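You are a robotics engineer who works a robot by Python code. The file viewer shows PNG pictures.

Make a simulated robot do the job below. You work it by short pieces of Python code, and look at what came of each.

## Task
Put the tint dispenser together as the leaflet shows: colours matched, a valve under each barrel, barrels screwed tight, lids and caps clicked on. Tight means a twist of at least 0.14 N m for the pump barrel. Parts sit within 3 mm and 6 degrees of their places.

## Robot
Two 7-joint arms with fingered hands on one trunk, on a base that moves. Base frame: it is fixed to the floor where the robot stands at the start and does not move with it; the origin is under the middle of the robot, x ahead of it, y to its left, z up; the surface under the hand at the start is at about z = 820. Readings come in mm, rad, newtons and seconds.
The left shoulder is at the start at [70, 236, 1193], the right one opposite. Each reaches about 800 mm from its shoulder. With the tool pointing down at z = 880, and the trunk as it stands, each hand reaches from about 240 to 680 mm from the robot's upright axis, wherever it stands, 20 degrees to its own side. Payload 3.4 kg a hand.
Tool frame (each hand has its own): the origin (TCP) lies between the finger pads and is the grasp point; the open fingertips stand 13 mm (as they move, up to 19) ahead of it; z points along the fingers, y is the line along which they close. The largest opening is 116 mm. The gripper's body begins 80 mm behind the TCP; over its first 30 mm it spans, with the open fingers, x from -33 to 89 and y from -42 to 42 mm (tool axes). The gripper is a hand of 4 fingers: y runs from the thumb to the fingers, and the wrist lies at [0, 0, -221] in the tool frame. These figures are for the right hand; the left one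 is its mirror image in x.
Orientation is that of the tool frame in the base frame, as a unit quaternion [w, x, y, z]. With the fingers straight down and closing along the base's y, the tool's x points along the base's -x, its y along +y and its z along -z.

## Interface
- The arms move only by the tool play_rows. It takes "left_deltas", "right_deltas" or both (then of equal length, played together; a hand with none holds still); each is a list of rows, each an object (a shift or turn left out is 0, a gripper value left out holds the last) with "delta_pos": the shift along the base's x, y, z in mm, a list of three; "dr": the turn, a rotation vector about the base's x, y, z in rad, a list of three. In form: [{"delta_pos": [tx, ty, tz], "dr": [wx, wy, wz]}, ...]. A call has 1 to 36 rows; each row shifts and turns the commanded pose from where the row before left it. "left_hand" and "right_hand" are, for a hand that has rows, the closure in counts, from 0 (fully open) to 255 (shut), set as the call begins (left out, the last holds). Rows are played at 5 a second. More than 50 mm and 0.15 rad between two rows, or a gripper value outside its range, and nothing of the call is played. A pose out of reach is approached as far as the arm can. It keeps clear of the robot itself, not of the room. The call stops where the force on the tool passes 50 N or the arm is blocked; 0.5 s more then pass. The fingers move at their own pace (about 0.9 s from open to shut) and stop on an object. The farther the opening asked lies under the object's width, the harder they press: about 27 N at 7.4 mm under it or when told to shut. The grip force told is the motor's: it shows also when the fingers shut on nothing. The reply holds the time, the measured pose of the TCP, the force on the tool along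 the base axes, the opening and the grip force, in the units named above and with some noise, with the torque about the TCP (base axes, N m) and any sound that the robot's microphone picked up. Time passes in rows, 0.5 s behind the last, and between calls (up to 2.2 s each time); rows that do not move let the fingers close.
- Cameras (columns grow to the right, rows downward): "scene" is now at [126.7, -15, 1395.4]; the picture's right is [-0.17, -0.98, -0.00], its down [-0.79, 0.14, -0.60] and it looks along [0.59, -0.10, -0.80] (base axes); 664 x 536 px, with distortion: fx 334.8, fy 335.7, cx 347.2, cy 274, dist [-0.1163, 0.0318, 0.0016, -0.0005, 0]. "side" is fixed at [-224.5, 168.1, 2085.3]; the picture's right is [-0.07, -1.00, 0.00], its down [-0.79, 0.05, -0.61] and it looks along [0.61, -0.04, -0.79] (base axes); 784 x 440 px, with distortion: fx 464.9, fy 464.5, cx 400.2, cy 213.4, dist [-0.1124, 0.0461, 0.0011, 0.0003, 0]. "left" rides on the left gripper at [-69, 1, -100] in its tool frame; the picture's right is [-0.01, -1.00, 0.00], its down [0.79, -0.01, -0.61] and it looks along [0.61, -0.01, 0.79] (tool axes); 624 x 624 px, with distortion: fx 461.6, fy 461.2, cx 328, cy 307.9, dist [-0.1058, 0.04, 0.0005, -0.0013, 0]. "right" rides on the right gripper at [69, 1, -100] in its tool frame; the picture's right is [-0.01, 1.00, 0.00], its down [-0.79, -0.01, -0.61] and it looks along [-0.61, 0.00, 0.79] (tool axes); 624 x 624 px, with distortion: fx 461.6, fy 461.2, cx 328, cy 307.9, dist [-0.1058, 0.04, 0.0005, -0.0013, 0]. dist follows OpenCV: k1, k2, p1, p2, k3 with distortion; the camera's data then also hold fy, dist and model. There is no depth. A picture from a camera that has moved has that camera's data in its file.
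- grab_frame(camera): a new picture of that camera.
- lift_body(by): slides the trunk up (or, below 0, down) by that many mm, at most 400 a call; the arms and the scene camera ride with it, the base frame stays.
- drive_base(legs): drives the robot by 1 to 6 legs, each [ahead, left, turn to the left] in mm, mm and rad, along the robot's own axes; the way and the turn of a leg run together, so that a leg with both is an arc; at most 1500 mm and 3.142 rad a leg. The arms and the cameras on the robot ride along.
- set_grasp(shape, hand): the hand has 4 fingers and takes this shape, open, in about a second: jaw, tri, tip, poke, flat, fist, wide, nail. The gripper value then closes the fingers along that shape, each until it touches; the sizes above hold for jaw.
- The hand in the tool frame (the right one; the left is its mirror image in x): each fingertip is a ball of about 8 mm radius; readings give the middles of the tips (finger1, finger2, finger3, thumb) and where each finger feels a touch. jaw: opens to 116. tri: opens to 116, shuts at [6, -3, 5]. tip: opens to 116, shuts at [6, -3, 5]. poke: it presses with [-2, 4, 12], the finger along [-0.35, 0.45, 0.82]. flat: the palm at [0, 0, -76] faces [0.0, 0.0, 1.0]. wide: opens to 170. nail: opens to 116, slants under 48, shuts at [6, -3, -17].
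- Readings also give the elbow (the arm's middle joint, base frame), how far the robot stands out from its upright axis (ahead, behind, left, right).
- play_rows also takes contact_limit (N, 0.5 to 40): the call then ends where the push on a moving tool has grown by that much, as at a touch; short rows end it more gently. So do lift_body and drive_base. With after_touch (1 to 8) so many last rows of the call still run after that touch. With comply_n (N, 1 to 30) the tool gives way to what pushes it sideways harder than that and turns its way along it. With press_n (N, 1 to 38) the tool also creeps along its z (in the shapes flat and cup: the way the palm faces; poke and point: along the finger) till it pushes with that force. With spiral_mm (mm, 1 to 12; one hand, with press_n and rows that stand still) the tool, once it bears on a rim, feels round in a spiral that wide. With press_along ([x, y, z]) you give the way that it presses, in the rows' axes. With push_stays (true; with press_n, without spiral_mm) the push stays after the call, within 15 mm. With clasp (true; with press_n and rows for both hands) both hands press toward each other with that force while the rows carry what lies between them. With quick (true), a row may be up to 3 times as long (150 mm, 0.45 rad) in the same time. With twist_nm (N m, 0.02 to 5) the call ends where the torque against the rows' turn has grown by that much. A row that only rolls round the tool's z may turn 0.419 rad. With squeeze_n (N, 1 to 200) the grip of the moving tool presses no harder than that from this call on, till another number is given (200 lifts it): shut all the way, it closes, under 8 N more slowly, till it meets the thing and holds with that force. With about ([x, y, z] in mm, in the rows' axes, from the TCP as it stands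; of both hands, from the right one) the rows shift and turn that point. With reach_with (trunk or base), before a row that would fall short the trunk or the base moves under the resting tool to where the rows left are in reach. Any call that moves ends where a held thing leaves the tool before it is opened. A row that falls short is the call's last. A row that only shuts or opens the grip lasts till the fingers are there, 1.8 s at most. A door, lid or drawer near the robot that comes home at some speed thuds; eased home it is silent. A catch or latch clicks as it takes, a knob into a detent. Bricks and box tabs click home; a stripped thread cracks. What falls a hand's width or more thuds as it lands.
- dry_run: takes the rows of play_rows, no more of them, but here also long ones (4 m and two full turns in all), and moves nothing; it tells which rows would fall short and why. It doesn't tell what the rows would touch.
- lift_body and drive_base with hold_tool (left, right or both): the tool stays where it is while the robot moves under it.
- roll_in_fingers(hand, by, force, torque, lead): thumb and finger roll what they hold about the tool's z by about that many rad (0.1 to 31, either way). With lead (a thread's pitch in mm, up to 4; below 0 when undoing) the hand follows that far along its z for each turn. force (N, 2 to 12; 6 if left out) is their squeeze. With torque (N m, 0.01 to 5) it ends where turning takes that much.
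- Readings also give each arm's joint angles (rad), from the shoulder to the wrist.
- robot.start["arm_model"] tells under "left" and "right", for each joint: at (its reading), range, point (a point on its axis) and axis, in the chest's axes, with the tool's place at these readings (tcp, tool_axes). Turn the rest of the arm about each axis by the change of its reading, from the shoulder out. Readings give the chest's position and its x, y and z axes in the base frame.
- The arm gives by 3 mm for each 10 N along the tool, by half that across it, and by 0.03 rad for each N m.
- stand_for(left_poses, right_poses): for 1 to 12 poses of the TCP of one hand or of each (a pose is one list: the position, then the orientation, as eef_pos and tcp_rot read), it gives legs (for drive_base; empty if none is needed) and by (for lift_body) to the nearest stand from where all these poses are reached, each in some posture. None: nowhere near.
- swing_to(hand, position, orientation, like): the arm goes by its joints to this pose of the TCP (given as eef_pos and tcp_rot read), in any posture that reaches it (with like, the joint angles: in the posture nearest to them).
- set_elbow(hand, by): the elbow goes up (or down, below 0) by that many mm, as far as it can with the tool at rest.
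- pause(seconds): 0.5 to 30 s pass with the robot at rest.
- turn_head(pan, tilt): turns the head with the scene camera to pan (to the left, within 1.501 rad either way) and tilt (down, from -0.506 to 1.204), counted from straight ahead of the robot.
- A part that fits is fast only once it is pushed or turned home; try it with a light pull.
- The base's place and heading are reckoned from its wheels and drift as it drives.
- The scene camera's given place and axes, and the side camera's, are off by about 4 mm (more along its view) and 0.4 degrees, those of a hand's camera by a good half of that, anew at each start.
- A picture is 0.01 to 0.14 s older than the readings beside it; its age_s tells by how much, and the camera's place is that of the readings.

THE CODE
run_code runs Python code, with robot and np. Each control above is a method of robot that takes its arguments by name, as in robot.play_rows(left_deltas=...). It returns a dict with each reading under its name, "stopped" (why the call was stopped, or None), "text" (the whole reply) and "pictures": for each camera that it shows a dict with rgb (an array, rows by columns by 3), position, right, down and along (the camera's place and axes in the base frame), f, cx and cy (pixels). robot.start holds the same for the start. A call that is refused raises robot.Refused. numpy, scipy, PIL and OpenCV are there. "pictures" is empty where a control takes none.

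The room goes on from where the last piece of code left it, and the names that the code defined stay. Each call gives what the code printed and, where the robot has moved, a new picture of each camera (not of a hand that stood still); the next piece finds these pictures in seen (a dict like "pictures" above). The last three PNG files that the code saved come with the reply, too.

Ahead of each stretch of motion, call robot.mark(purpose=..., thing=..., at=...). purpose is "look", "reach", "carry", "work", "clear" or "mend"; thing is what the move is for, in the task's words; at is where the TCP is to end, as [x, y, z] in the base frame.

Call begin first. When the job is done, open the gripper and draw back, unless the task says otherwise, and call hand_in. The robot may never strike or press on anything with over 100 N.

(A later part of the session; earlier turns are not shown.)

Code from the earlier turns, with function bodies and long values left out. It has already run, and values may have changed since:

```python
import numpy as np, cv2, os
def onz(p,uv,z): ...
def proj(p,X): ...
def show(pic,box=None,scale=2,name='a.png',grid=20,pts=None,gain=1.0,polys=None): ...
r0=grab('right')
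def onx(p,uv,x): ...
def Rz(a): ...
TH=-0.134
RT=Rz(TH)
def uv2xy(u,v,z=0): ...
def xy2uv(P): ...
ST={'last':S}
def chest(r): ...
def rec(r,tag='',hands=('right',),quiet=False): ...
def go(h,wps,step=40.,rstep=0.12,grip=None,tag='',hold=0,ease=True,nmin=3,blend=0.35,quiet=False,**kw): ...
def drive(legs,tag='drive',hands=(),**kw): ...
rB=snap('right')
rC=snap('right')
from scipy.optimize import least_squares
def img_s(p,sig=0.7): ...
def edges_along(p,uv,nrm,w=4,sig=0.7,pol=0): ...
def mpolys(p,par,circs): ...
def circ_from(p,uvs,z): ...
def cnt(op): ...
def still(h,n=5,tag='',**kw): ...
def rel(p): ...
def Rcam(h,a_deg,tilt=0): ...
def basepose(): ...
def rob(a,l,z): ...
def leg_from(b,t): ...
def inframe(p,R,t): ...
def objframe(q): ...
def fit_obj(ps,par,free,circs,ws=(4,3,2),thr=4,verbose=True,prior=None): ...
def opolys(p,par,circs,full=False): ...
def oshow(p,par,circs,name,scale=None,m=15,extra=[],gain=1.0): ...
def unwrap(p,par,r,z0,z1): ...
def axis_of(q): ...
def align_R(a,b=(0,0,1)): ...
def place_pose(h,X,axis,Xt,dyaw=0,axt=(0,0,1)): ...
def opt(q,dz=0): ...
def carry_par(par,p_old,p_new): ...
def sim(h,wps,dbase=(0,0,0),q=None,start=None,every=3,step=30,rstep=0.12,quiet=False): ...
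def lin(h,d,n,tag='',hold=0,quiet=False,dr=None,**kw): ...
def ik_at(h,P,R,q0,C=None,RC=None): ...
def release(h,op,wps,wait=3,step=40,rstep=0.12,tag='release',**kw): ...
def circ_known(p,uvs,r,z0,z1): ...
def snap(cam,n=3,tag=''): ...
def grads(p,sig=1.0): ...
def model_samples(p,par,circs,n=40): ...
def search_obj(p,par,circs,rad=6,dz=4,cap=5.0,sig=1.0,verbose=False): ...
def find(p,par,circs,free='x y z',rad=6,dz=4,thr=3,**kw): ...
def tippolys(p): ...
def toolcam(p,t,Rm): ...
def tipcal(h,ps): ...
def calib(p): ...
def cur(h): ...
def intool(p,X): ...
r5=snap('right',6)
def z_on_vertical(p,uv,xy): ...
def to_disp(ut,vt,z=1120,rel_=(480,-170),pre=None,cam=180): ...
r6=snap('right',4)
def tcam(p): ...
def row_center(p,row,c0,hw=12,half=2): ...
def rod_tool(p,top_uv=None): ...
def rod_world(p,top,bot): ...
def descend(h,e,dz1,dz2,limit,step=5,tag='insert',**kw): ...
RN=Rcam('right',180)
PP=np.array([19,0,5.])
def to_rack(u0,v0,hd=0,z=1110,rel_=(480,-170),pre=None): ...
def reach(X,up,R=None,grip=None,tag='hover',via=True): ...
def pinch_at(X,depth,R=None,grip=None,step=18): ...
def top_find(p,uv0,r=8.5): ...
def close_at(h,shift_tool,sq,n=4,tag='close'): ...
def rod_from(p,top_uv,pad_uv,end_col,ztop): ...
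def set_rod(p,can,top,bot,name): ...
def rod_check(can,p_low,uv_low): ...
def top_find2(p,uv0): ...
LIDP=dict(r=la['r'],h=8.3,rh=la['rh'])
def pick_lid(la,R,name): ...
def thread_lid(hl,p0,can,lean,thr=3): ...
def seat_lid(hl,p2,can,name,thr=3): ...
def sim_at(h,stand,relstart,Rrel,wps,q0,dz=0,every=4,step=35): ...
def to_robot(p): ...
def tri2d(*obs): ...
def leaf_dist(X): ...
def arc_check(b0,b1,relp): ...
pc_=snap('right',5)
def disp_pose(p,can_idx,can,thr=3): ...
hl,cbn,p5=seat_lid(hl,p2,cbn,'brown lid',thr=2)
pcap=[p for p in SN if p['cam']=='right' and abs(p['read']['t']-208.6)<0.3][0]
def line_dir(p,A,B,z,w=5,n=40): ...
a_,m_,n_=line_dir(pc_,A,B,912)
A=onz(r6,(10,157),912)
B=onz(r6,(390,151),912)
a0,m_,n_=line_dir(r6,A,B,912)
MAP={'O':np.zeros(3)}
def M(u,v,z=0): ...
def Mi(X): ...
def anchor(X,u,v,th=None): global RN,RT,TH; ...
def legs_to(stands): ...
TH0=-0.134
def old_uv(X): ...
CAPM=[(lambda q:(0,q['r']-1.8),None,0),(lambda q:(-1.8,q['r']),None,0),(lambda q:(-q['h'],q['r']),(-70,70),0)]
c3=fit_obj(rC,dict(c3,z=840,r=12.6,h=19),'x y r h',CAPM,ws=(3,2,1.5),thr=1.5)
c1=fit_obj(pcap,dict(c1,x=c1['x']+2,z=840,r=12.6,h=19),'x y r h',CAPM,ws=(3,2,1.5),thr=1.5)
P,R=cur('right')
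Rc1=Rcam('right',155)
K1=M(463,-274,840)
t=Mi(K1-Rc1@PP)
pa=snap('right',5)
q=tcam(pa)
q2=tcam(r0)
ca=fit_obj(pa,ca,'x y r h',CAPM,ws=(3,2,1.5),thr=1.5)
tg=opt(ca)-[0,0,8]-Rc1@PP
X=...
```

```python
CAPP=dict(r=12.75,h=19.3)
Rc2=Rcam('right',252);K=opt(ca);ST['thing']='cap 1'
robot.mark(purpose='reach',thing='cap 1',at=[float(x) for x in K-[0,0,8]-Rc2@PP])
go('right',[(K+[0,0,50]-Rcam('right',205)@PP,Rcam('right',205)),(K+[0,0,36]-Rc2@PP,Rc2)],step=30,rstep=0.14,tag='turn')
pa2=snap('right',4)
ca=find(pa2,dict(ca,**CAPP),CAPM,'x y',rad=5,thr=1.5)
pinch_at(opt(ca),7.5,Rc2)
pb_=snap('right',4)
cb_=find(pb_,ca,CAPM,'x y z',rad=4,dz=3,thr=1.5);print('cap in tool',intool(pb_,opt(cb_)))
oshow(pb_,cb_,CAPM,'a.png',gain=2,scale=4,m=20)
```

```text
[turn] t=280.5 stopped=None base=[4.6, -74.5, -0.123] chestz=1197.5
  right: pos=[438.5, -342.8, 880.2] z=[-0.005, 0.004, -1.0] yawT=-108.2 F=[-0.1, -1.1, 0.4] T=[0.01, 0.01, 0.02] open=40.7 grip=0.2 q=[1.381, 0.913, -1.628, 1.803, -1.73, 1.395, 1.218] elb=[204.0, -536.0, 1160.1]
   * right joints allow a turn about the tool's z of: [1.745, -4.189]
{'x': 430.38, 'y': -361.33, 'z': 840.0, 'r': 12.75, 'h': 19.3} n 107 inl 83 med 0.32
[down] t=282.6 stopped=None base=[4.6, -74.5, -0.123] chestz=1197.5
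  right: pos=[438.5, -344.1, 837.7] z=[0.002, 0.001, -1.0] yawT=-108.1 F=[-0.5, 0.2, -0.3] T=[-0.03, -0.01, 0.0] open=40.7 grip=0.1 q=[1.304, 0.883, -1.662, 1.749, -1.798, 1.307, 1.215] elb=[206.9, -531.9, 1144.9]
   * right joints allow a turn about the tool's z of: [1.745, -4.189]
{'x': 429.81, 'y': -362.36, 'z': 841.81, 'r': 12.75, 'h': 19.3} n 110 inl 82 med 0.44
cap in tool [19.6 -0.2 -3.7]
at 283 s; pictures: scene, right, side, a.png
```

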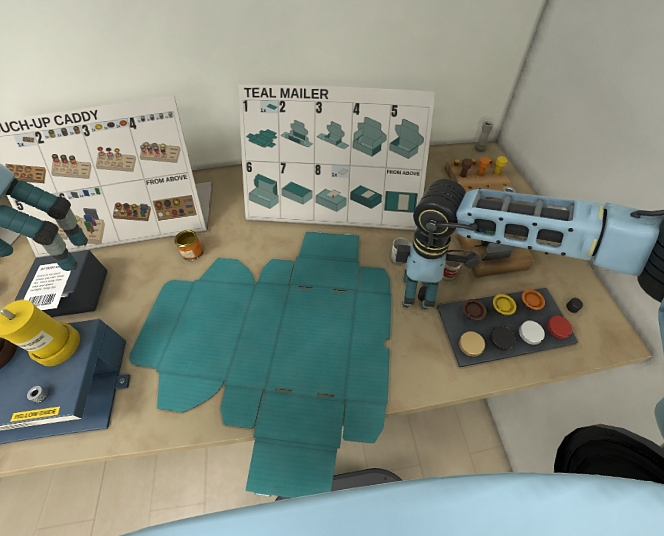

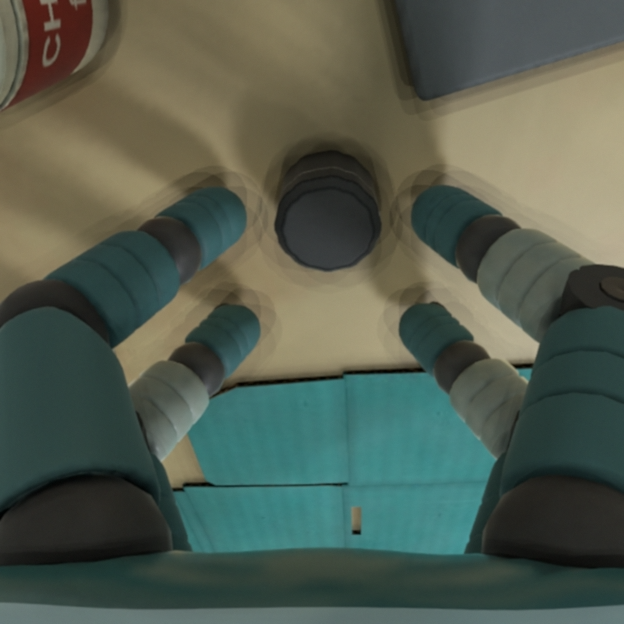

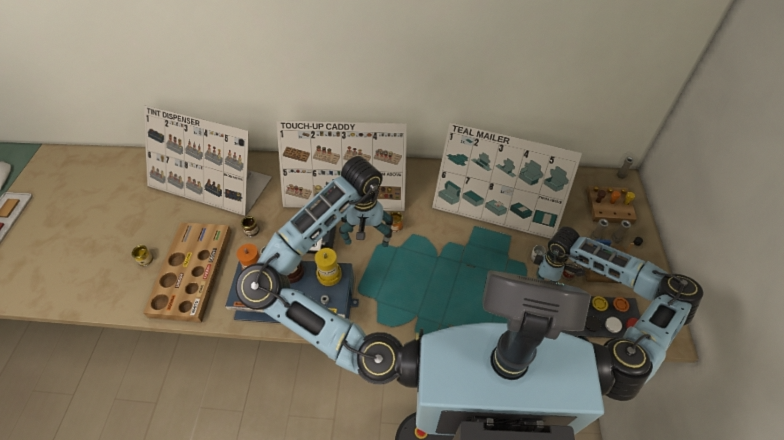

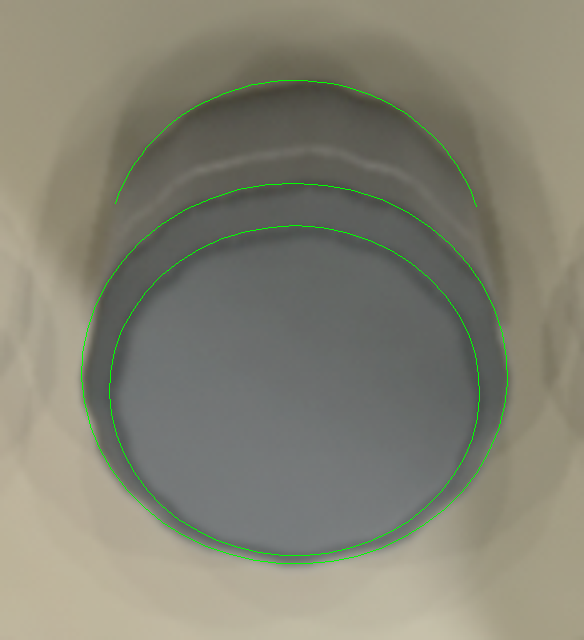

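```python
still('right',5,'close',right_hand=255,squeeze_n=15)
pb2=snap('right',3)
hc=find(pb2,dict(cb_,ax=0,ay=0),CAPM,'x y z',rad=3,dz=2,thr=1.5);print('cap in tool',intool(pb2,opt(hc)))
robot.mark(purpose='carry',thing='cap 1',at=[float(x) for x in M(430,605,1030)])
P,R=cur('right')
go('right',[(P+[0,0,70],R),(rob(470,-200,1085),RN)],step=45,rstep=0.14,tag='lift',quiet=True)
def arrive(ut,vt,ahead=14,rel_=(470,-200),pre=[]):
    drive(legs_to(pre+[(ut+19+ahead-rel_[0],vt-rel_[1],0)]),hands=('right',))
    return snap('right',5)
pc_=arrive(411,605)
hc=find(pc_,carry_par(hc,pb2,pc_),CAPM,'x y z ax ay',rad=3,dz=2,thr=1.5);print('cap in tool',intool(pc_,opt(hc)))
LIDV=[(lambda q:(0,q['r']),None,0),(lambda q:(0,q['rh']),(-70,70),0)]
X0=M(411,605,1008.5)
lo=find(pc_,dict(x=X0[0],y=X0[1],z=1008.5,**LIDP),LIDV,rad=24,dz=2)
show(pc_,(220,0,440,300),3,'a.png',grid=10,polys=opolys(pc_,hc,CAPM)+opolys(pc_,lo,LIDV),pts=proj(pc_,opt(lo)+[0,0,19.5]),gain=1.5)
```

```text
[close] t=284.9 stopped=None base=[4.6, -74.5, -0.123] chestz=1197.5
  right: pos=[438.5, -344.1, 837.8] z=[0.002, 0.004, -1.0] yawT=-108.1 F=[0.3, -0.8, 0.4] T=[0.0, 0.02, 0.02] open=15.5 grip=15.4 q=[1.304, 0.883, -1.662, 1.749, -1.798, 1.307, 1.215] elb=[206.9, -531.9, 1144.9]
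   * left_mean force: [-0.16, 0.08, -0.08]
   * right_mean force: [-0.06, -0.08, 0.22]
   * right_touch: [[18.9, 13.4, 3.6], -, -, [17.7, -11.8, 3.9]]
   * right joints allow a turn about the tool's z of: [1.745, -4.189]
{'x': 429.45, 'y': -361.89, 'z': 842.29, 'r': 12.75, 'h': 19.3, 'ax': 0.0, 'ay': 0.0} n 114 inl 67 med 0.54
cap in tool [19.3  0.3 -4.2]
[drive] t=293.0 stopped=None base=[71.9, 785.3, -0.108] chestz=1196.8
  right: pos=[519.4, 533.9, 1084.6] z=[-0.002, -0.002, -1.0] yawT=180.6 F=[-0.9, 0.4, 0.5] T=[-0.03, 0.04, 0.01] open=14.6 grip=15.0 q=[1.728, 0.846, -1.431, 1.749, -1.421, 1.805, 2.494] elb=[297.0, 335.9, 1232.7]
   * right_touch: [[19.3, 11.4, 3.7], -, -, [17.6, -13.8, 4.3]]
{'x': 501.46, 'y': 535.27, 'z': 1088.78, 'r': 12.75, 'h': 19.3, 'ax': 4.49, 'ay': 3.14} n 124 inl 92 med 0.52
cap in tool [18.4 -0.4 -4. ]
{'x': 483.7, 'y': 523.43, 'z': 1008.78, 'r': 29.3, 'h': 8.3, 'rh': 4.55} n 84 inl 79 med 0.2
at 293 s; pictures: scene, right, left, side, a.png
```

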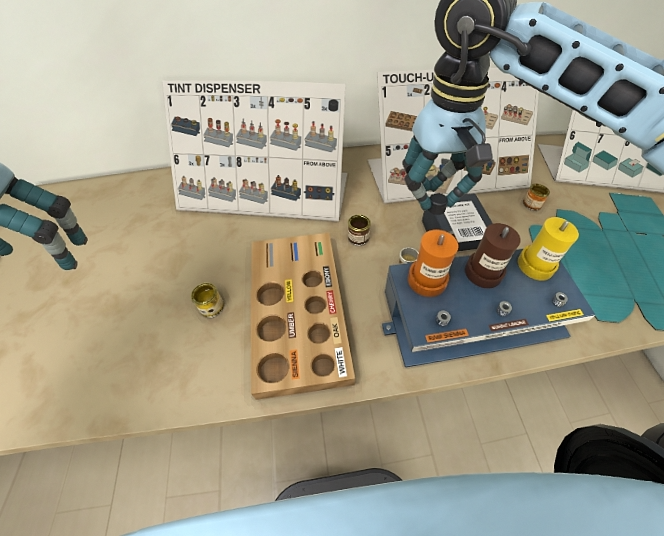

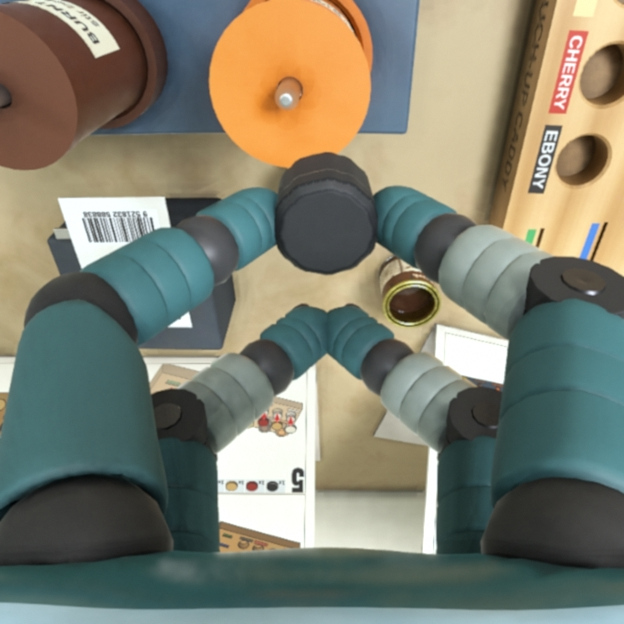

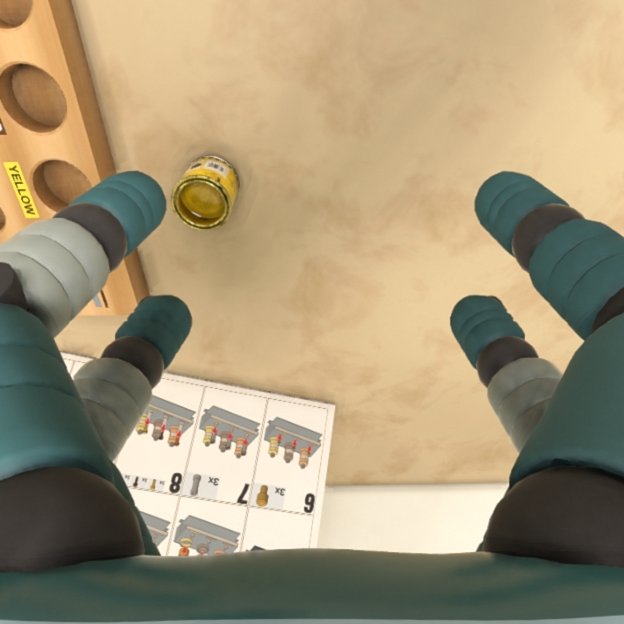

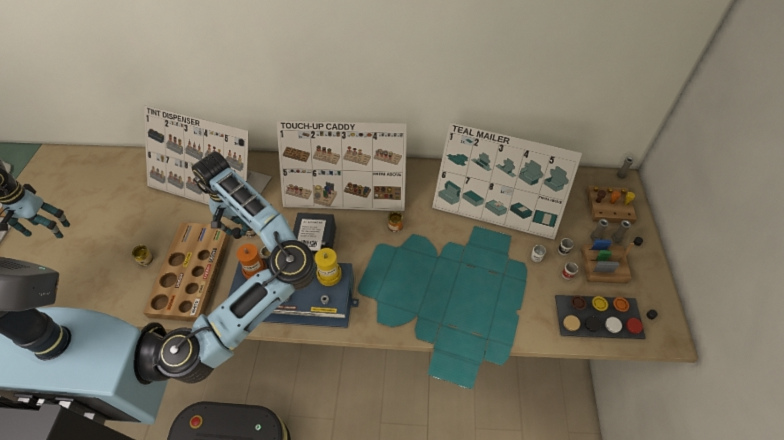

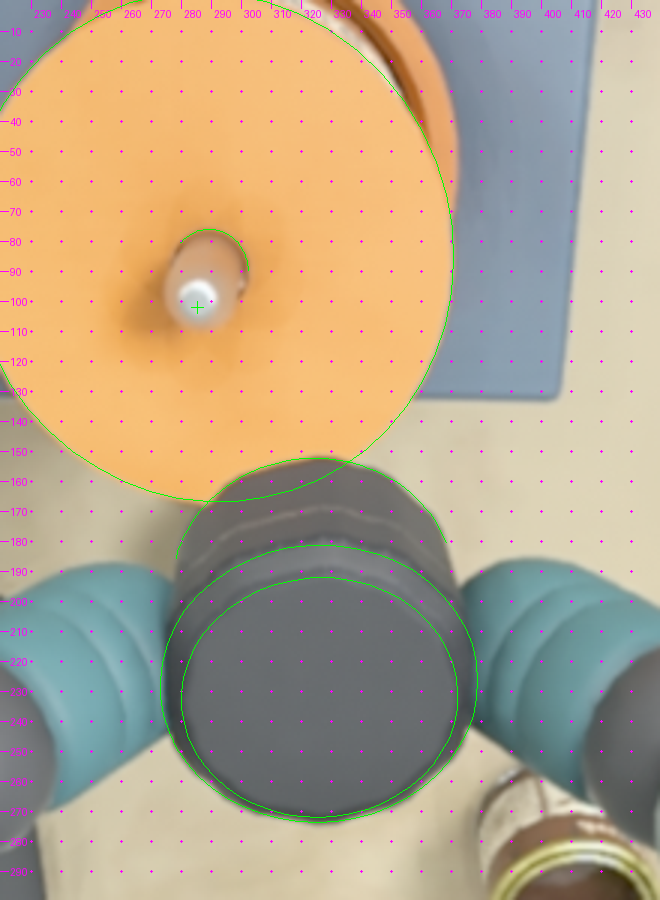

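```python
def tilt_tool(p,par): return p['tool'][1].T@axis_of(par)*100
cf=fit_obj(pb_,dict(cb_,ax=0,ay=0),'x y z ax ay',CAPM,ws=(3,2,1.5),thr=1.5);bias=tilt_tool(pb_,cf)-pb_['tool'][1].T@[0,0,100];print('bias',bias,'now',tilt_tool(pc_,hc))
def held_axis(p,par,bias):
    a=tilt_tool(p,par)-bias*[1,1,0];return p['tool'][1]@a/np.linalg.norm(a)
anchor(opt(lo),411,605)
LIDH=[(lambda q:(0,q['r']),(-105,105),0)]
def put_cap(hc,p0,lid,bias):
    ax=held_axis(p0,hc,bias);print('cap lean',ax*100);Bm=opt(hc,-9.6)-ax*9.7
    Pn,Rn2=place_pose('right',Bm,ax,opt(lid)+[0,0,19.5+5])
    go('right',[(Pn+[0,0,14],Rn2),(Pn,Rn2)],step=15,tag='over rod',quiet=True)
    p1=snap('right',4)
    hc=fit_obj(p1,carry_par(hc,p0,p1),'x y z ax ay',CAPM,ws=(3,2,1.5),thr=1.5)
    lid=find(p1,lid,LIDH,rad=4,dz=2,thr=2)
    ax=held_axis(p1,hc,bias);Bm=opt(hc,-9.6)-ax*9.7;e=opt(lid)[:2]-Bm[:2];print('err',e,'h',Bm[2]-lid['z'],'lean',ax*100)
    show(p1,(200,30,460,300),2.5,'a.png',grid=0,polys=opolys(p1,hc,CAPM)+opolys(p1,lid,LIDH),gain=1.5)
    if np.linalg.norm(e)>2.5: return hc,lid,p1,None
    descend('right',e,2,Bm[2]-lid['z']-2,4,step=2.5)
    p2=snap('right',4);hc=fit_obj(p2,carry_par(hc,p1,p2),'x y z ax ay',CAPM,ws=(3,2,1.5),thr=1.5);lid2=find(p2,lid,LIDH,rad=3,dz=2,thr=2)
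    print('cap top over lid',opt(hc)-opt(lid2));return hc,lid2,p2,True
hc,lo,p2,ok=put_cap(hc,pc_,lo,bias)
```

```text
{'x': 430.08, 'y': -361.57, 'z': 841.31, 'r': 12.75, 'h': 19.3, 'ax': 1.2, 'ay': 4.16} n 117 inl 82 med 0.51
bias [-4.3  0.6  0.1] now [ -3.9   3.3 -99.9]
anchor shift [-7.7 -6.5  0. ] TH -0.1152
cap lean [  0.2   2.9 100. ]
{'x': 485.02, 'y': 522.78, 'z': 1052.72, 'r': 12.75, 'h': 19.3, 'ax': 4.5, 'ay': 0.72} n 124 inl 96 med 0.48
{'x': 482.33, 'y': 523.92, 'z': 1007.97, 'r': 29.3, 'h': 8.3, 'rh': 4.55} n 29 inl 13 med 0.8
err [-2.2  1.3] h 25.45122482518491 lean [  0.2   0.5 100. ]
at 294 s; pictures: scene, right, side, a.png
```

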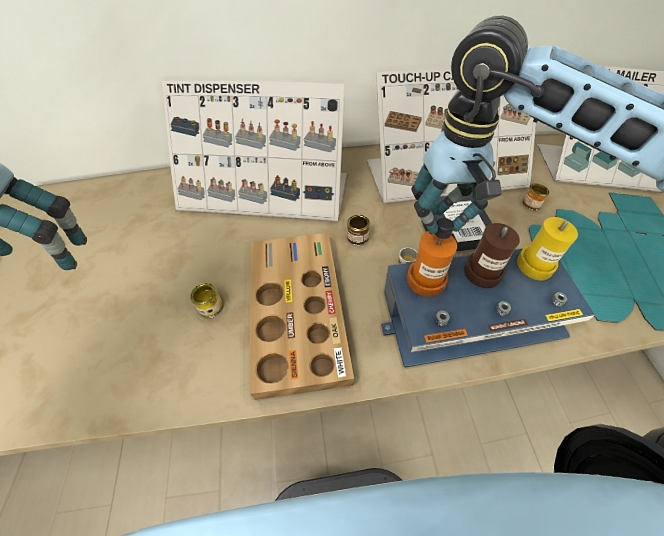

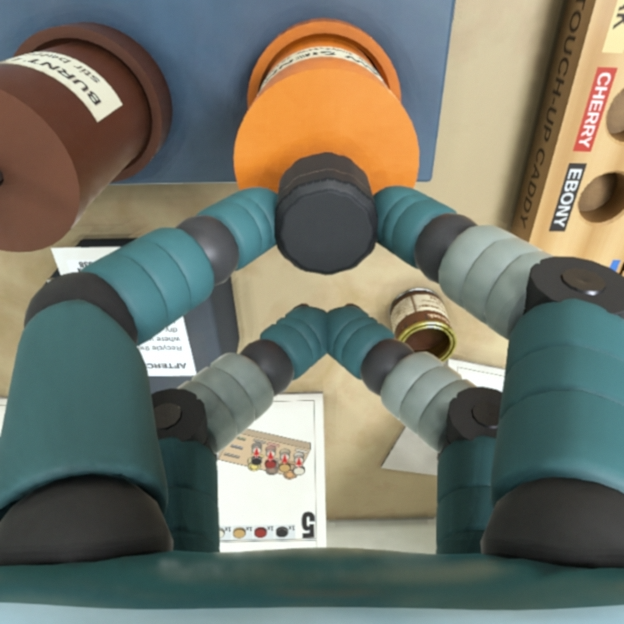

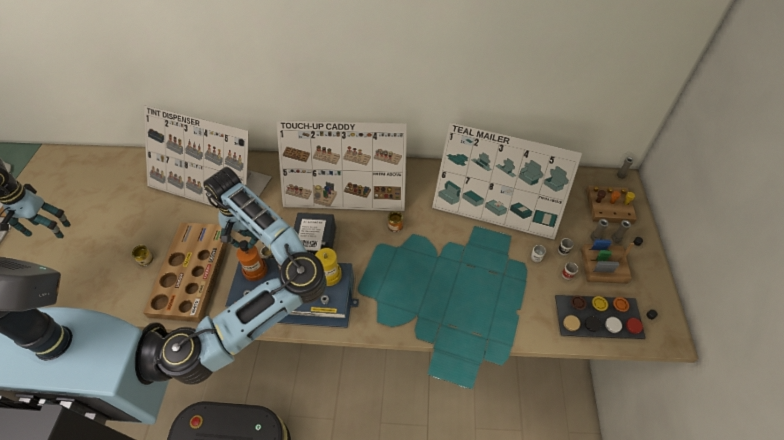

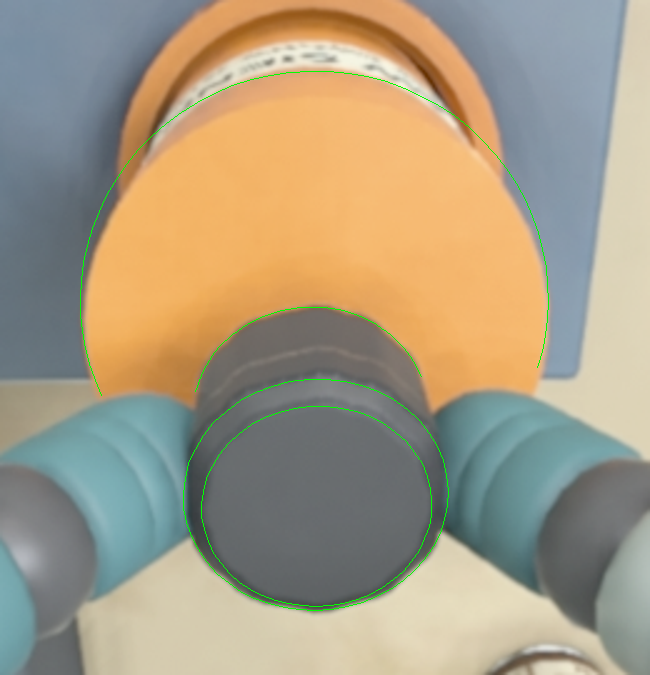

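```python
LIDH=[(lambda q:(0,q['r']),(-105,105),0),(lambda q:(0,q['r']),(50,105),0),(lambda q:(0,q['r']),(-105,-50),0),(lambda q:(-8.3,q['r']),(-45,45),0),(lambda q:(-77.5,35),(-55,55),0)]
lo1=find(p2,lo,LIDH,rad=5,dz=3,thr=2)
ax=held_axis(p2,hc,bias);Bm=opt(hc,-9.6)-ax*9.7;e=opt(lo1)[:2]-Bm[:2];print('err',e,'h',Bm[2]-lo1['z'])
show(p2,(200,10,460,200),3,'a.png',grid=0,polys=opolys(p2,lo1,LIDH))
if np.linalg.norm(e)<2:
    descend('right',e,2,Bm[2]-lo1['z']-2,4,step=2.5)
    p3=snap('right',4);hc=fit_obj(p3,carry_par(hc,p2,p3),'x y z ax ay',CAPM,ws=(3,2,1.5),thr=1.5);lid2=find(p3,lo1,LIDH,rad=3,dz=2,thr=2)
    print('cap top over lid',opt(hc)-opt(lid2))
```

```text
{'x': 484.82, 'y': 523.87, 'z': 1008.26, 'r': 29.3, 'h': 8.3, 'rh': 4.55} n 195 inl 155 med 0.16
err [0.2 1.2] h 25.165635268123424
[insert] t=297.3 stopped=stopped in row 11 (right hand): the force on the tool changed by as much as was asked; the commanded pose now lies on the row's line, as far along as the tool got base=[71.8, 784.9, -0.108] chestz=1196.6
  right: pos=[502.3, 523.5, 1030.3] z=[-0.005, 0.026, -1.0] yawT=180.6 F=[0.0, 0.7, 0.6] T=[0.01, -0.01, 0.01] open=14.9 grip=15.2 q=[1.623, 0.962, -1.459, 1.878, -1.475, 1.691, 2.491] elb=[274.3, 318.5, 1212.4]
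   * right_touch: [[19.6, 11.6, 3.6], -, -, [17.5, -13.9, 3.0]]
   * right joints allow a turn about the tool's z of: [0.524, -5.411]
   * heard: snap
   * stopped in row 11 (right hand): the force on the tool changed by as much as was asked; the commanded pose now lies on the row's line, as far along as the tool got
{'x': 482.98, 'y': 524.02, 'z': 1036.32, 'r': 12.75, 'h': 19.3, 'ax': 3.51, 'ay': 0.23} n 116 inl 85 med 0.45
{'x': 483.71, 'y': 524.69, 'z': 1008.21, 'r': 29.3, 'h': 8.3, 'rh': 4.55} n 176 inl 142 med 0.17
cap top over lid [-0.7 -0.7 28.1]
at 297 s; pictures: scene, right, side, a.png
```

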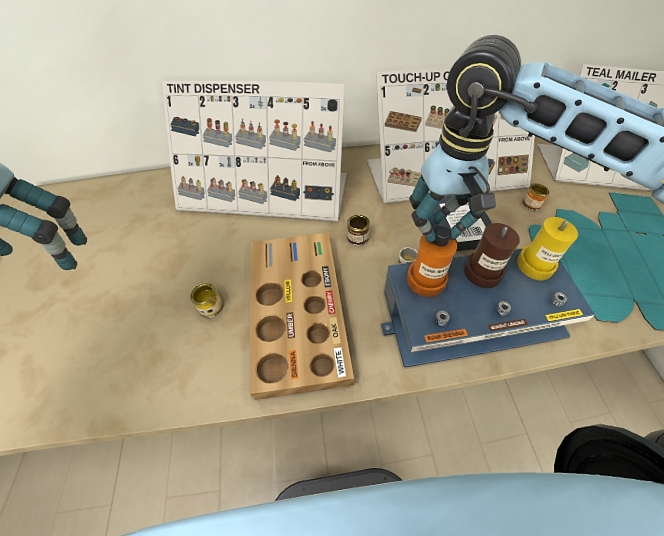

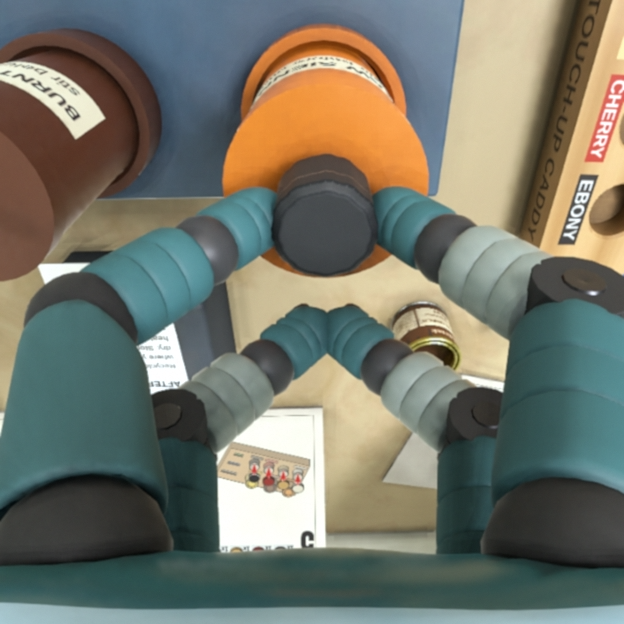

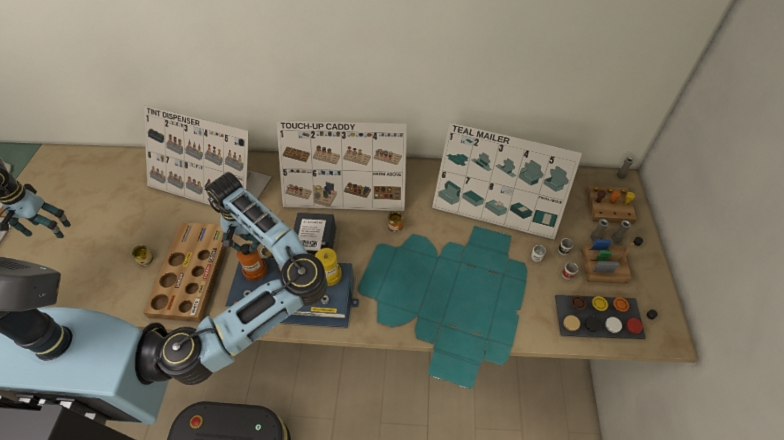

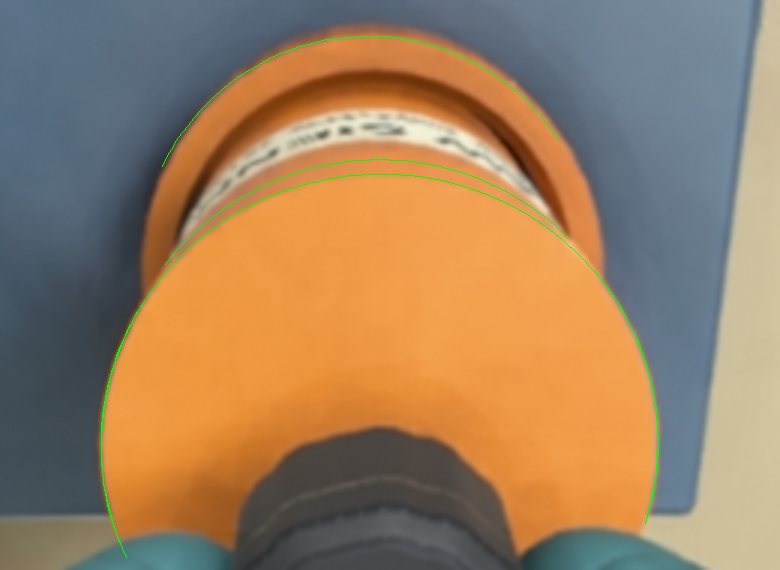

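```python
def deck_th(p,w=7):
    X=np.array([M(454.4,v,912) for v in np.linspace(335,655,110)]);uv=proj(p,X);ok=(uv[:,0]>5)&(uv[:,0]<618)&(uv[:,1]>5)&(uv[:,1]<200);uv=uv[ok]
    t=uv[-1]-uv[0];t/=np.linalg.norm(t);n=np.array([-t[1],t[0]]);n*=np.sign(n[1]);e,st=edges_along(p,uv,np.tile(n,(len(uv),1)),w,pol=1)
    I=img_s(p);a=np.array([I[int(v-3),int(u)] for u,v in e]);good=(st>6)&(a[:,2]>a[:,0]+8)
    Q=np.array([Mi(x) for x in onz(p,e[good],912)]);k=least_squares(lambda x:Q[:,0]-x[0]-x[1]*(Q[:,1]-Q[:,1].mean()),[np.median(Q[:,0]),0],loss='cauchy',f_scale=0.3)
    inl=abs(k.fun)<0.5;print('deck edge u',round(k.x[0],1),'dth deg',round(-np.degrees(k.x[1]),2),'n',inl.sum(),'span',round(np.ptp(Q[inl,1])))
    return TH-k.x[1] if inl.sum()>12 and np.ptp(Q[inl,1])>90 else TH
anchor(opt(lid2),411,605);anchor(opt(lid2),411,605,deck_th(pc_))
def leave(name,op,up=55,rel_=(480,-250,1085),R2=None,wait=2):
    P,R=cur('right');R2=RN if R2 is None else R2
    robot.mark(purpose='clear',thing=name,at=[float(x) for x in rob(*rel_)])
    release('right',op,[(P+[0,0,up],R),(rob(*rel_),R2)],wait=wait,step=40,rstep=0.14)
    return snap('right',3)
pl_=leave('cap 1',42,rel_=(480,-300,1085))
show(pl_,(380,0,624,260),2,'b.png',grid=0)
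K2=M(385,-579,841);ST['thing']='cap 2'
robot.mark(purpose='reach',thing='cap 2',at=[float(x) for x in K2-RN@PP])
drive(legs_to([(-55,-65,0)]))
go('right',[(K2-RN@PP+uv2xy(0,40,130),RN),(K2-RN@PP+uv2xy(0,5,55),RN)],step=40,tag='hover')
pa=snap('right',5)
ca=find(pa,dict(x=K2[0],y=K2[1],z=841,**CAPP),CAPM,'x y',rad=24,thr=1.5);print(Mi(opt(ca)))
oshow(pa,ca,CAPM,'a.png',gain=2,scale=3,m=20)
```

```text
anchor shift [-0.1  1.3  0. ] TH -0.1152
deck edge u 454.9 dth deg -0.23 n 32 span 173
anchor shift [-2.5  1.7  0. ] TH -0.1192
[release] t=300.3 stopped=None base=[71.8, 784.9, -0.108] chestz=1196.7
  right: pos=[516.4, 434.8, 1085.1] z=[0.002, 0.008, -1.0] yawT=180.2 F=[0.1, -0.5, -0.6] T=[-0.01, 0.0, -0.01] open=43.5 grip=0.1 q=[1.698, 1.049, -1.395, 1.695, -1.468, 1.836, 2.244] elb=[252.5, 303.3, 1222.8]
   * right joints allow a turn about the tool's z of: [0.698, -5.236]
[drive] t=305.2 stopped=None base=[-59.3, -75.0, -0.121] chestz=1197.4
[hover] t=308.5 stopped=None base=[-59.3, -74.9, -0.121] chestz=1197.2
  right: pos=[336.9, -645.1, 900.4] z=[0.0, 0.0, -1.0] yawT=179.9 F=[-0.3, 0.4, -0.2] T=[-0.01, 0.04, 0.02] open=43.5 grip=0.2 q=[1.33, 1.332, -1.504, 1.351, -1.592, 1.393, 1.59] elb=[38.2, -584.9, 1174.8]
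   * right joints allow a turn about the tool's z of: [1.396, -4.538]
{'x': 309.59, 'y': -643.58, 'z': 841.0, 'r': 12.75, 'h': 19.3} n 118 inl 87 med 0.37
[ 377.  -575.7  841. ]
at 309 s; pictures: scene, right, left, side, b.png, a.png
```

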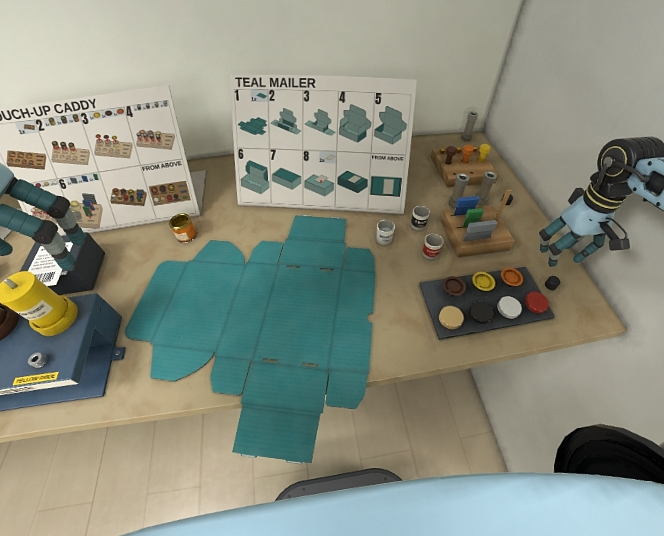

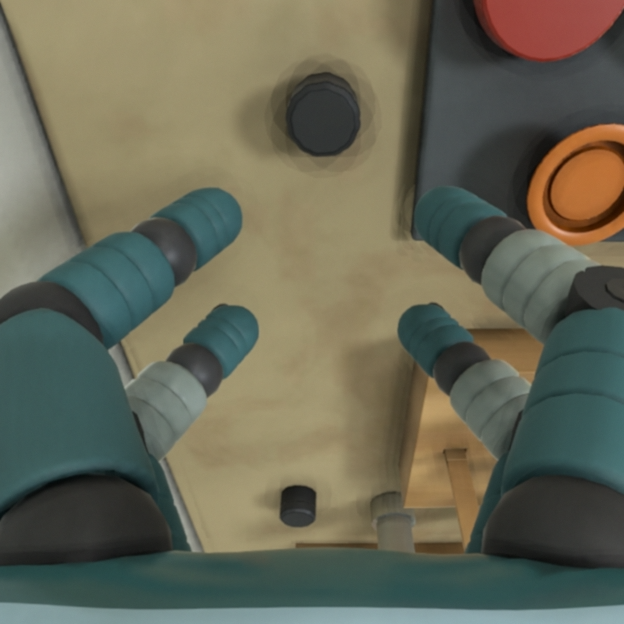

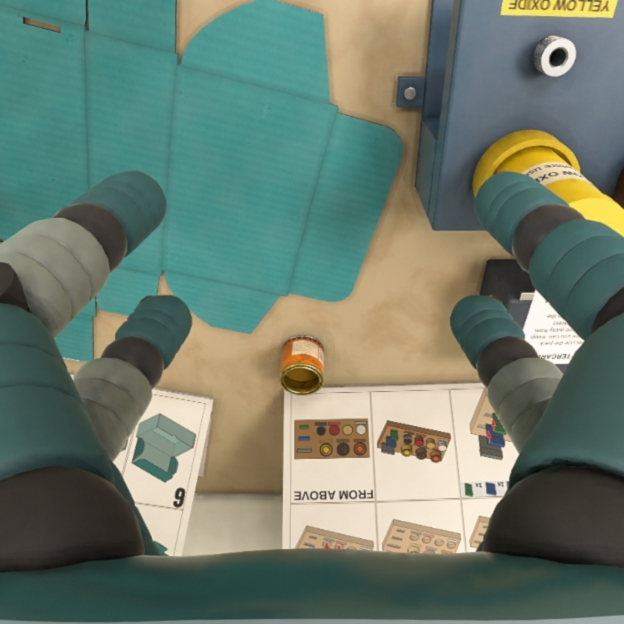

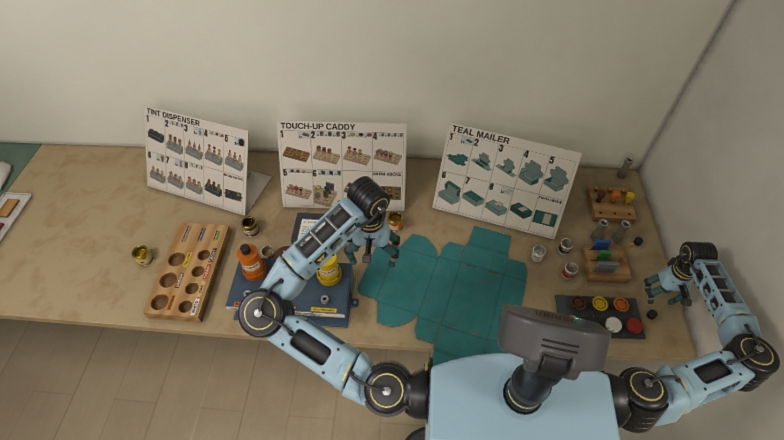

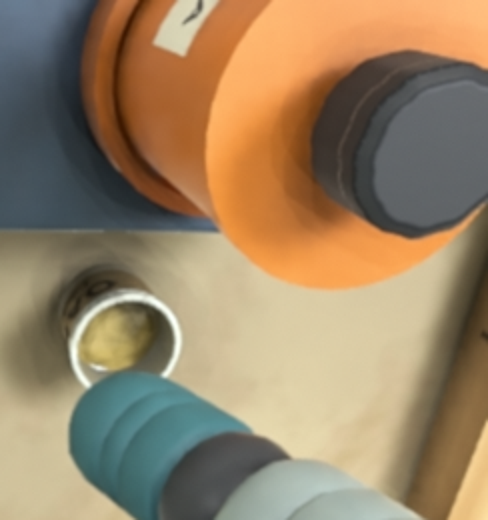

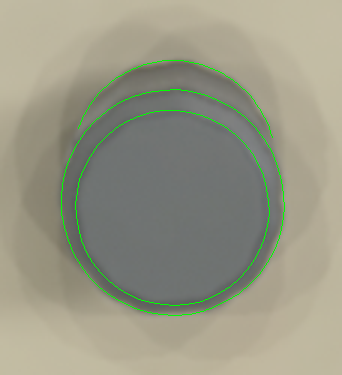

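```python
def pick_cap(ca,R,name,op=35):
    ST['thing']=name
    pinch_at(opt(ca),7.5,R,grip=cnt(op))
    p=snap('right',4)
    c=find(p,ca,CAPM,'x y z',rad=4,dz=3,thr=1.5);t=intool(p,opt(c));print('cap in tool',t)
    cf=fit_obj(p,dict(c,ax=0,ay=0),'x y z ax ay',CAPM,ws=(3,2,1.5),thr=1.5,verbose=False);bias=tilt_tool(p,cf)-p['tool'][1].T@[0,0,100];print('bias',bias)
    if abs(t[0]-19.3)>2.2 or abs(t[1])>3 or abs(t[2]+3.5)>2.5: return None,p,bias
    close_at('right',[np.clip(t[0]-19.5,-2,2) if abs(t[0]-19.5)>0.8 else 0,0,0],15,n=5)
    p=snap('right',3);c=find(p,dict(c,ax=0,ay=0),CAPM,'x y z',rad=3,dz=2,thr=1.5,verbose=False);print('cap in tool',intool(p,opt(c)))
    return c,p,bias
hc,pb2,bias=pick_cap(ca,RN,'cap 2')
if hc is not None and ST['last'].get('right_touch'):
    robot.mark(purpose='carry',thing='cap 2',at=[float(x) for x in M(430,495,1030)])
    P,R=cur('right')
    go('right',[(P+[0,0,70],R),(P+uv2xy(10,90,190),R),(rob(480,-300,1085),RN)],step=45,tag='lift',quiet=True)
    pc_=arrive(411,495,rel_=(480,-300))
    hc=find(pc_,carry_par(hc,pb2,pc_),CAPM,'x y z ax ay',rad=3,dz=2,thr=1.5);print('cap in tool',intool(pc_,opt(hc)))
    X0=M(411,495,1008.5)
    lo=find(pc_,dict(x=X0[0],y=X0[1],z=1008.5,**LIDP),LIDV,rad=24,dz=2,thr=2)
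    show(pc_,(200,0,460,300),2.5,'a.png',grid=0,polys=opolys(pc_,hc,CAPM)+opolys(pc_,lo,LIDV),pts=proj(pc_,opt(lo)+[0,0,19.5]),gain=1.5)
```

```text
[down] t=310.3 stopped=None base=[-59.3, -74.9, -0.121] chestz=1197.6
  right: pos=[327.9, -646.0, 839.0] z=[0.0, 0.0, -1.0] yawT=179.9 F=[-0.1, -0.3, 0.2] T=[-0.01, 0.01, -0.01] open=35.1 grip=0.1 q=[1.258, 1.297, -1.613, 1.302, -1.562, 1.215, 1.574] elb=[43.8, -582.1, 1163.8]
   * right joints allow a turn about the tool's z of: [1.396, -4.538]
{'x': 308.97, 'y': -644.15, 'z': 841.54, 'r': 12.75, 'h': 19.3} n 118 inl 81 med 0.49
cap in tool [19.1 -0.9 -2.8]
bias [-3.4  1.4  0.1]
[close] t=312.4 stopped=None base=[-59.3, -74.9, -0.121] chestz=1197.6
  right: pos=[327.7, -646.0, 838.9] z=[0.0, 0.0, -1.0] yawT=179.9 F=[1.1, 0.1, -0.8] T=[0.01, -0.03, -0.02] open=13.6 grip=14.4 q=[1.258, 1.297, -1.613, 1.302, -1.562, 1.215, 1.574] elb=[43.8, -582.1, 1163.8]
   * left_mean force: [0.22, 0.04, -0.03]
   * right_mean force: [-0.17, -0.1, -0.03]
   * right_touch: [[18.0, 14.0, 4.7], -, -, [18.6, -11.1, 4.4]]
   * right joints allow a turn about the tool's z of: [1.396, -4.538]
cap in tool [19.   1.5 -3.1]
[drive] t=320.4 stopped=None base=[71.1, 762.7, -0.131] chestz=1197.5
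  right: pos=[509.0, 405.3, 1083.7] z=[-0.0, -0.002, -1.0] yawT=179.6 F=[-0.2, -0.1, -0.3] T=[0.0, 0.0, 0.01] open=13.6 grip=15.0 q=[1.665, 1.04, -1.358, 1.689, -1.489, 1.855, 2.238] elb=[239.0, 281.4, 1218.2]
   * right_touch: [[19.2, 14.3, 3.3], -, -, [19.3, -11.7, 3.7]]
{'x': 490.02, 'y': 409.8, 'z': 1088.15, 'r': 12.75, 'h': 19.3, 'ax': 2.41, 'ay': -0.19} n 115 inl 75 med 0.53
cap in tool [19.   1.3 -3.7]
{'x': 474.29, 'y': 418.6, 'z': 1008.55, 'r': 29.3, 'h': 8.3, 'rh': 4.55} n 59 inl 53 med 0.3
at 320 s; pictures: scene, right, left, side, a.png
```

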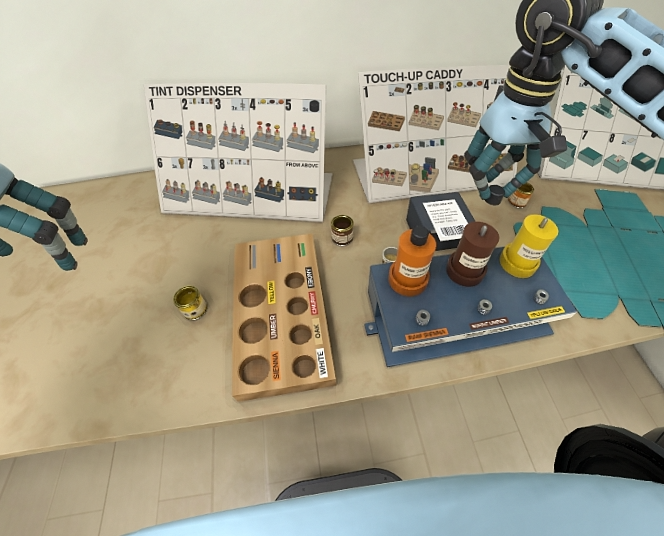

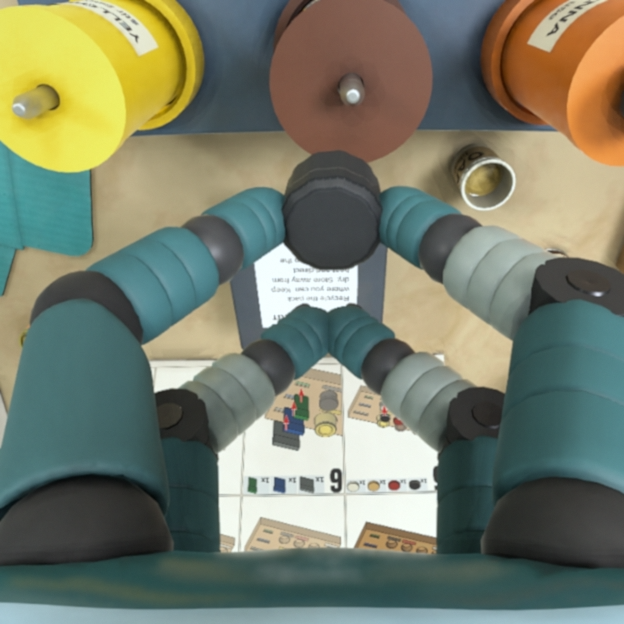

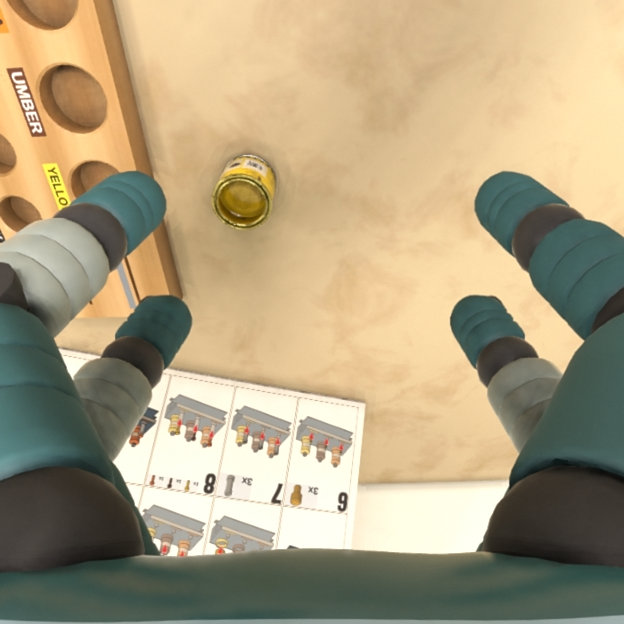

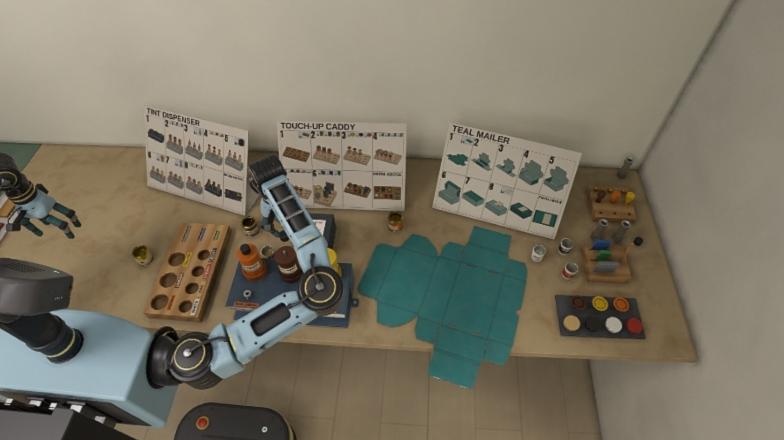

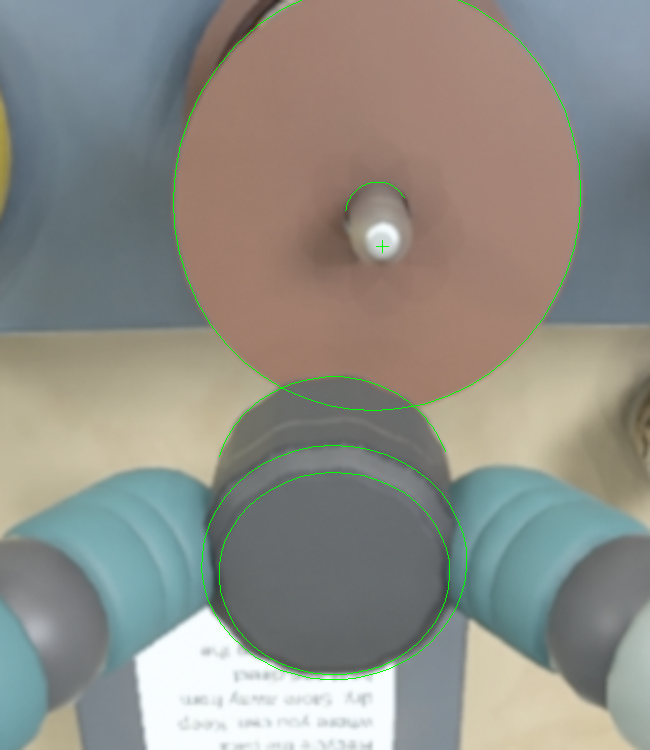

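```python
anchor(opt(lo),411,495);anchor(opt(lo),411,495,deck_th(pc_))
hc,lo,p2,ok=put_cap(hc,pc_,lo,bias)
```

```text
anchor shift [3.3 3.5 0. ] TH -0.1192
deck edge u 454.8 dth deg 0.08 n 58 span 247
anchor shift [ 0.7 -0.6  0. ] TH -0.1178
cap lean [ -1.1  -1.1 100. ]
{'x': 474.65, 'y': 418.89, 'z': 1051.9, 'r': 12.75, 'h': 19.3, 'ax': 3.82, 'ay': 0.65} n 114 inl 73 med 0.46
{'x': 474.13, 'y': 418.24, 'z': 1007.65, 'r': 29.3, 'h': 8.3, 'rh': 4.55} n 196 inl 138 med 0.25
err [-0.1 -0.6] h 24.959501852989433 lean [  0.3  -0.3 100. ]
[insert] t=324.5 stopped=stopped in row 11 (right hand): the force on the tool changed by as much as was asked; the commanded pose now lies on the row's line, as far along as the tool got base=[71.1, 762.7, -0.131] chestz=1197.6
  right: pos=[492.6, 415.5, 1032.8] z=[-0.013, -0.009, -1.0] yawT=179.7 F=[-0.6, 0.1, 1.9] T=[-0.01, 0.01, 0.02] open=13.7 grip=14.7 q=[1.567, 1.098, -1.389, 1.812, -1.531, 1.759, 2.286] elb=[227.7, 273.5, 1202.3]
   * right_touch: [[19.1, 14.1, 3.5], -, -, [19.1, -11.4, 4.7]]
   * right joints allow a turn about the tool's z of: [0.698, -5.236]
   * heard: snap
   * stopped in row 11 (right hand): the force on the tool changed by as much as was asked; the commanded pose now lies on the row's line, as far along as the tool got
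{'x': 473.32, 'y': 419.13, 'z': 1037.52, 'r': 12.75, 'h': 19.3, 'ax': 2.78, 'ay': 0.99} n 118 inl 75 med 0.58
{'x': 473.57, 'y': 419.36, 'z': 1008.04, 'r': 29.3, 'h': 8.3, 'rh': 4.55} n 177 inl 128 med 0.29
cap top over lid [-0.3 -0.2 29.5]
at 324 s; pictures: scene, right, side, a.png
```

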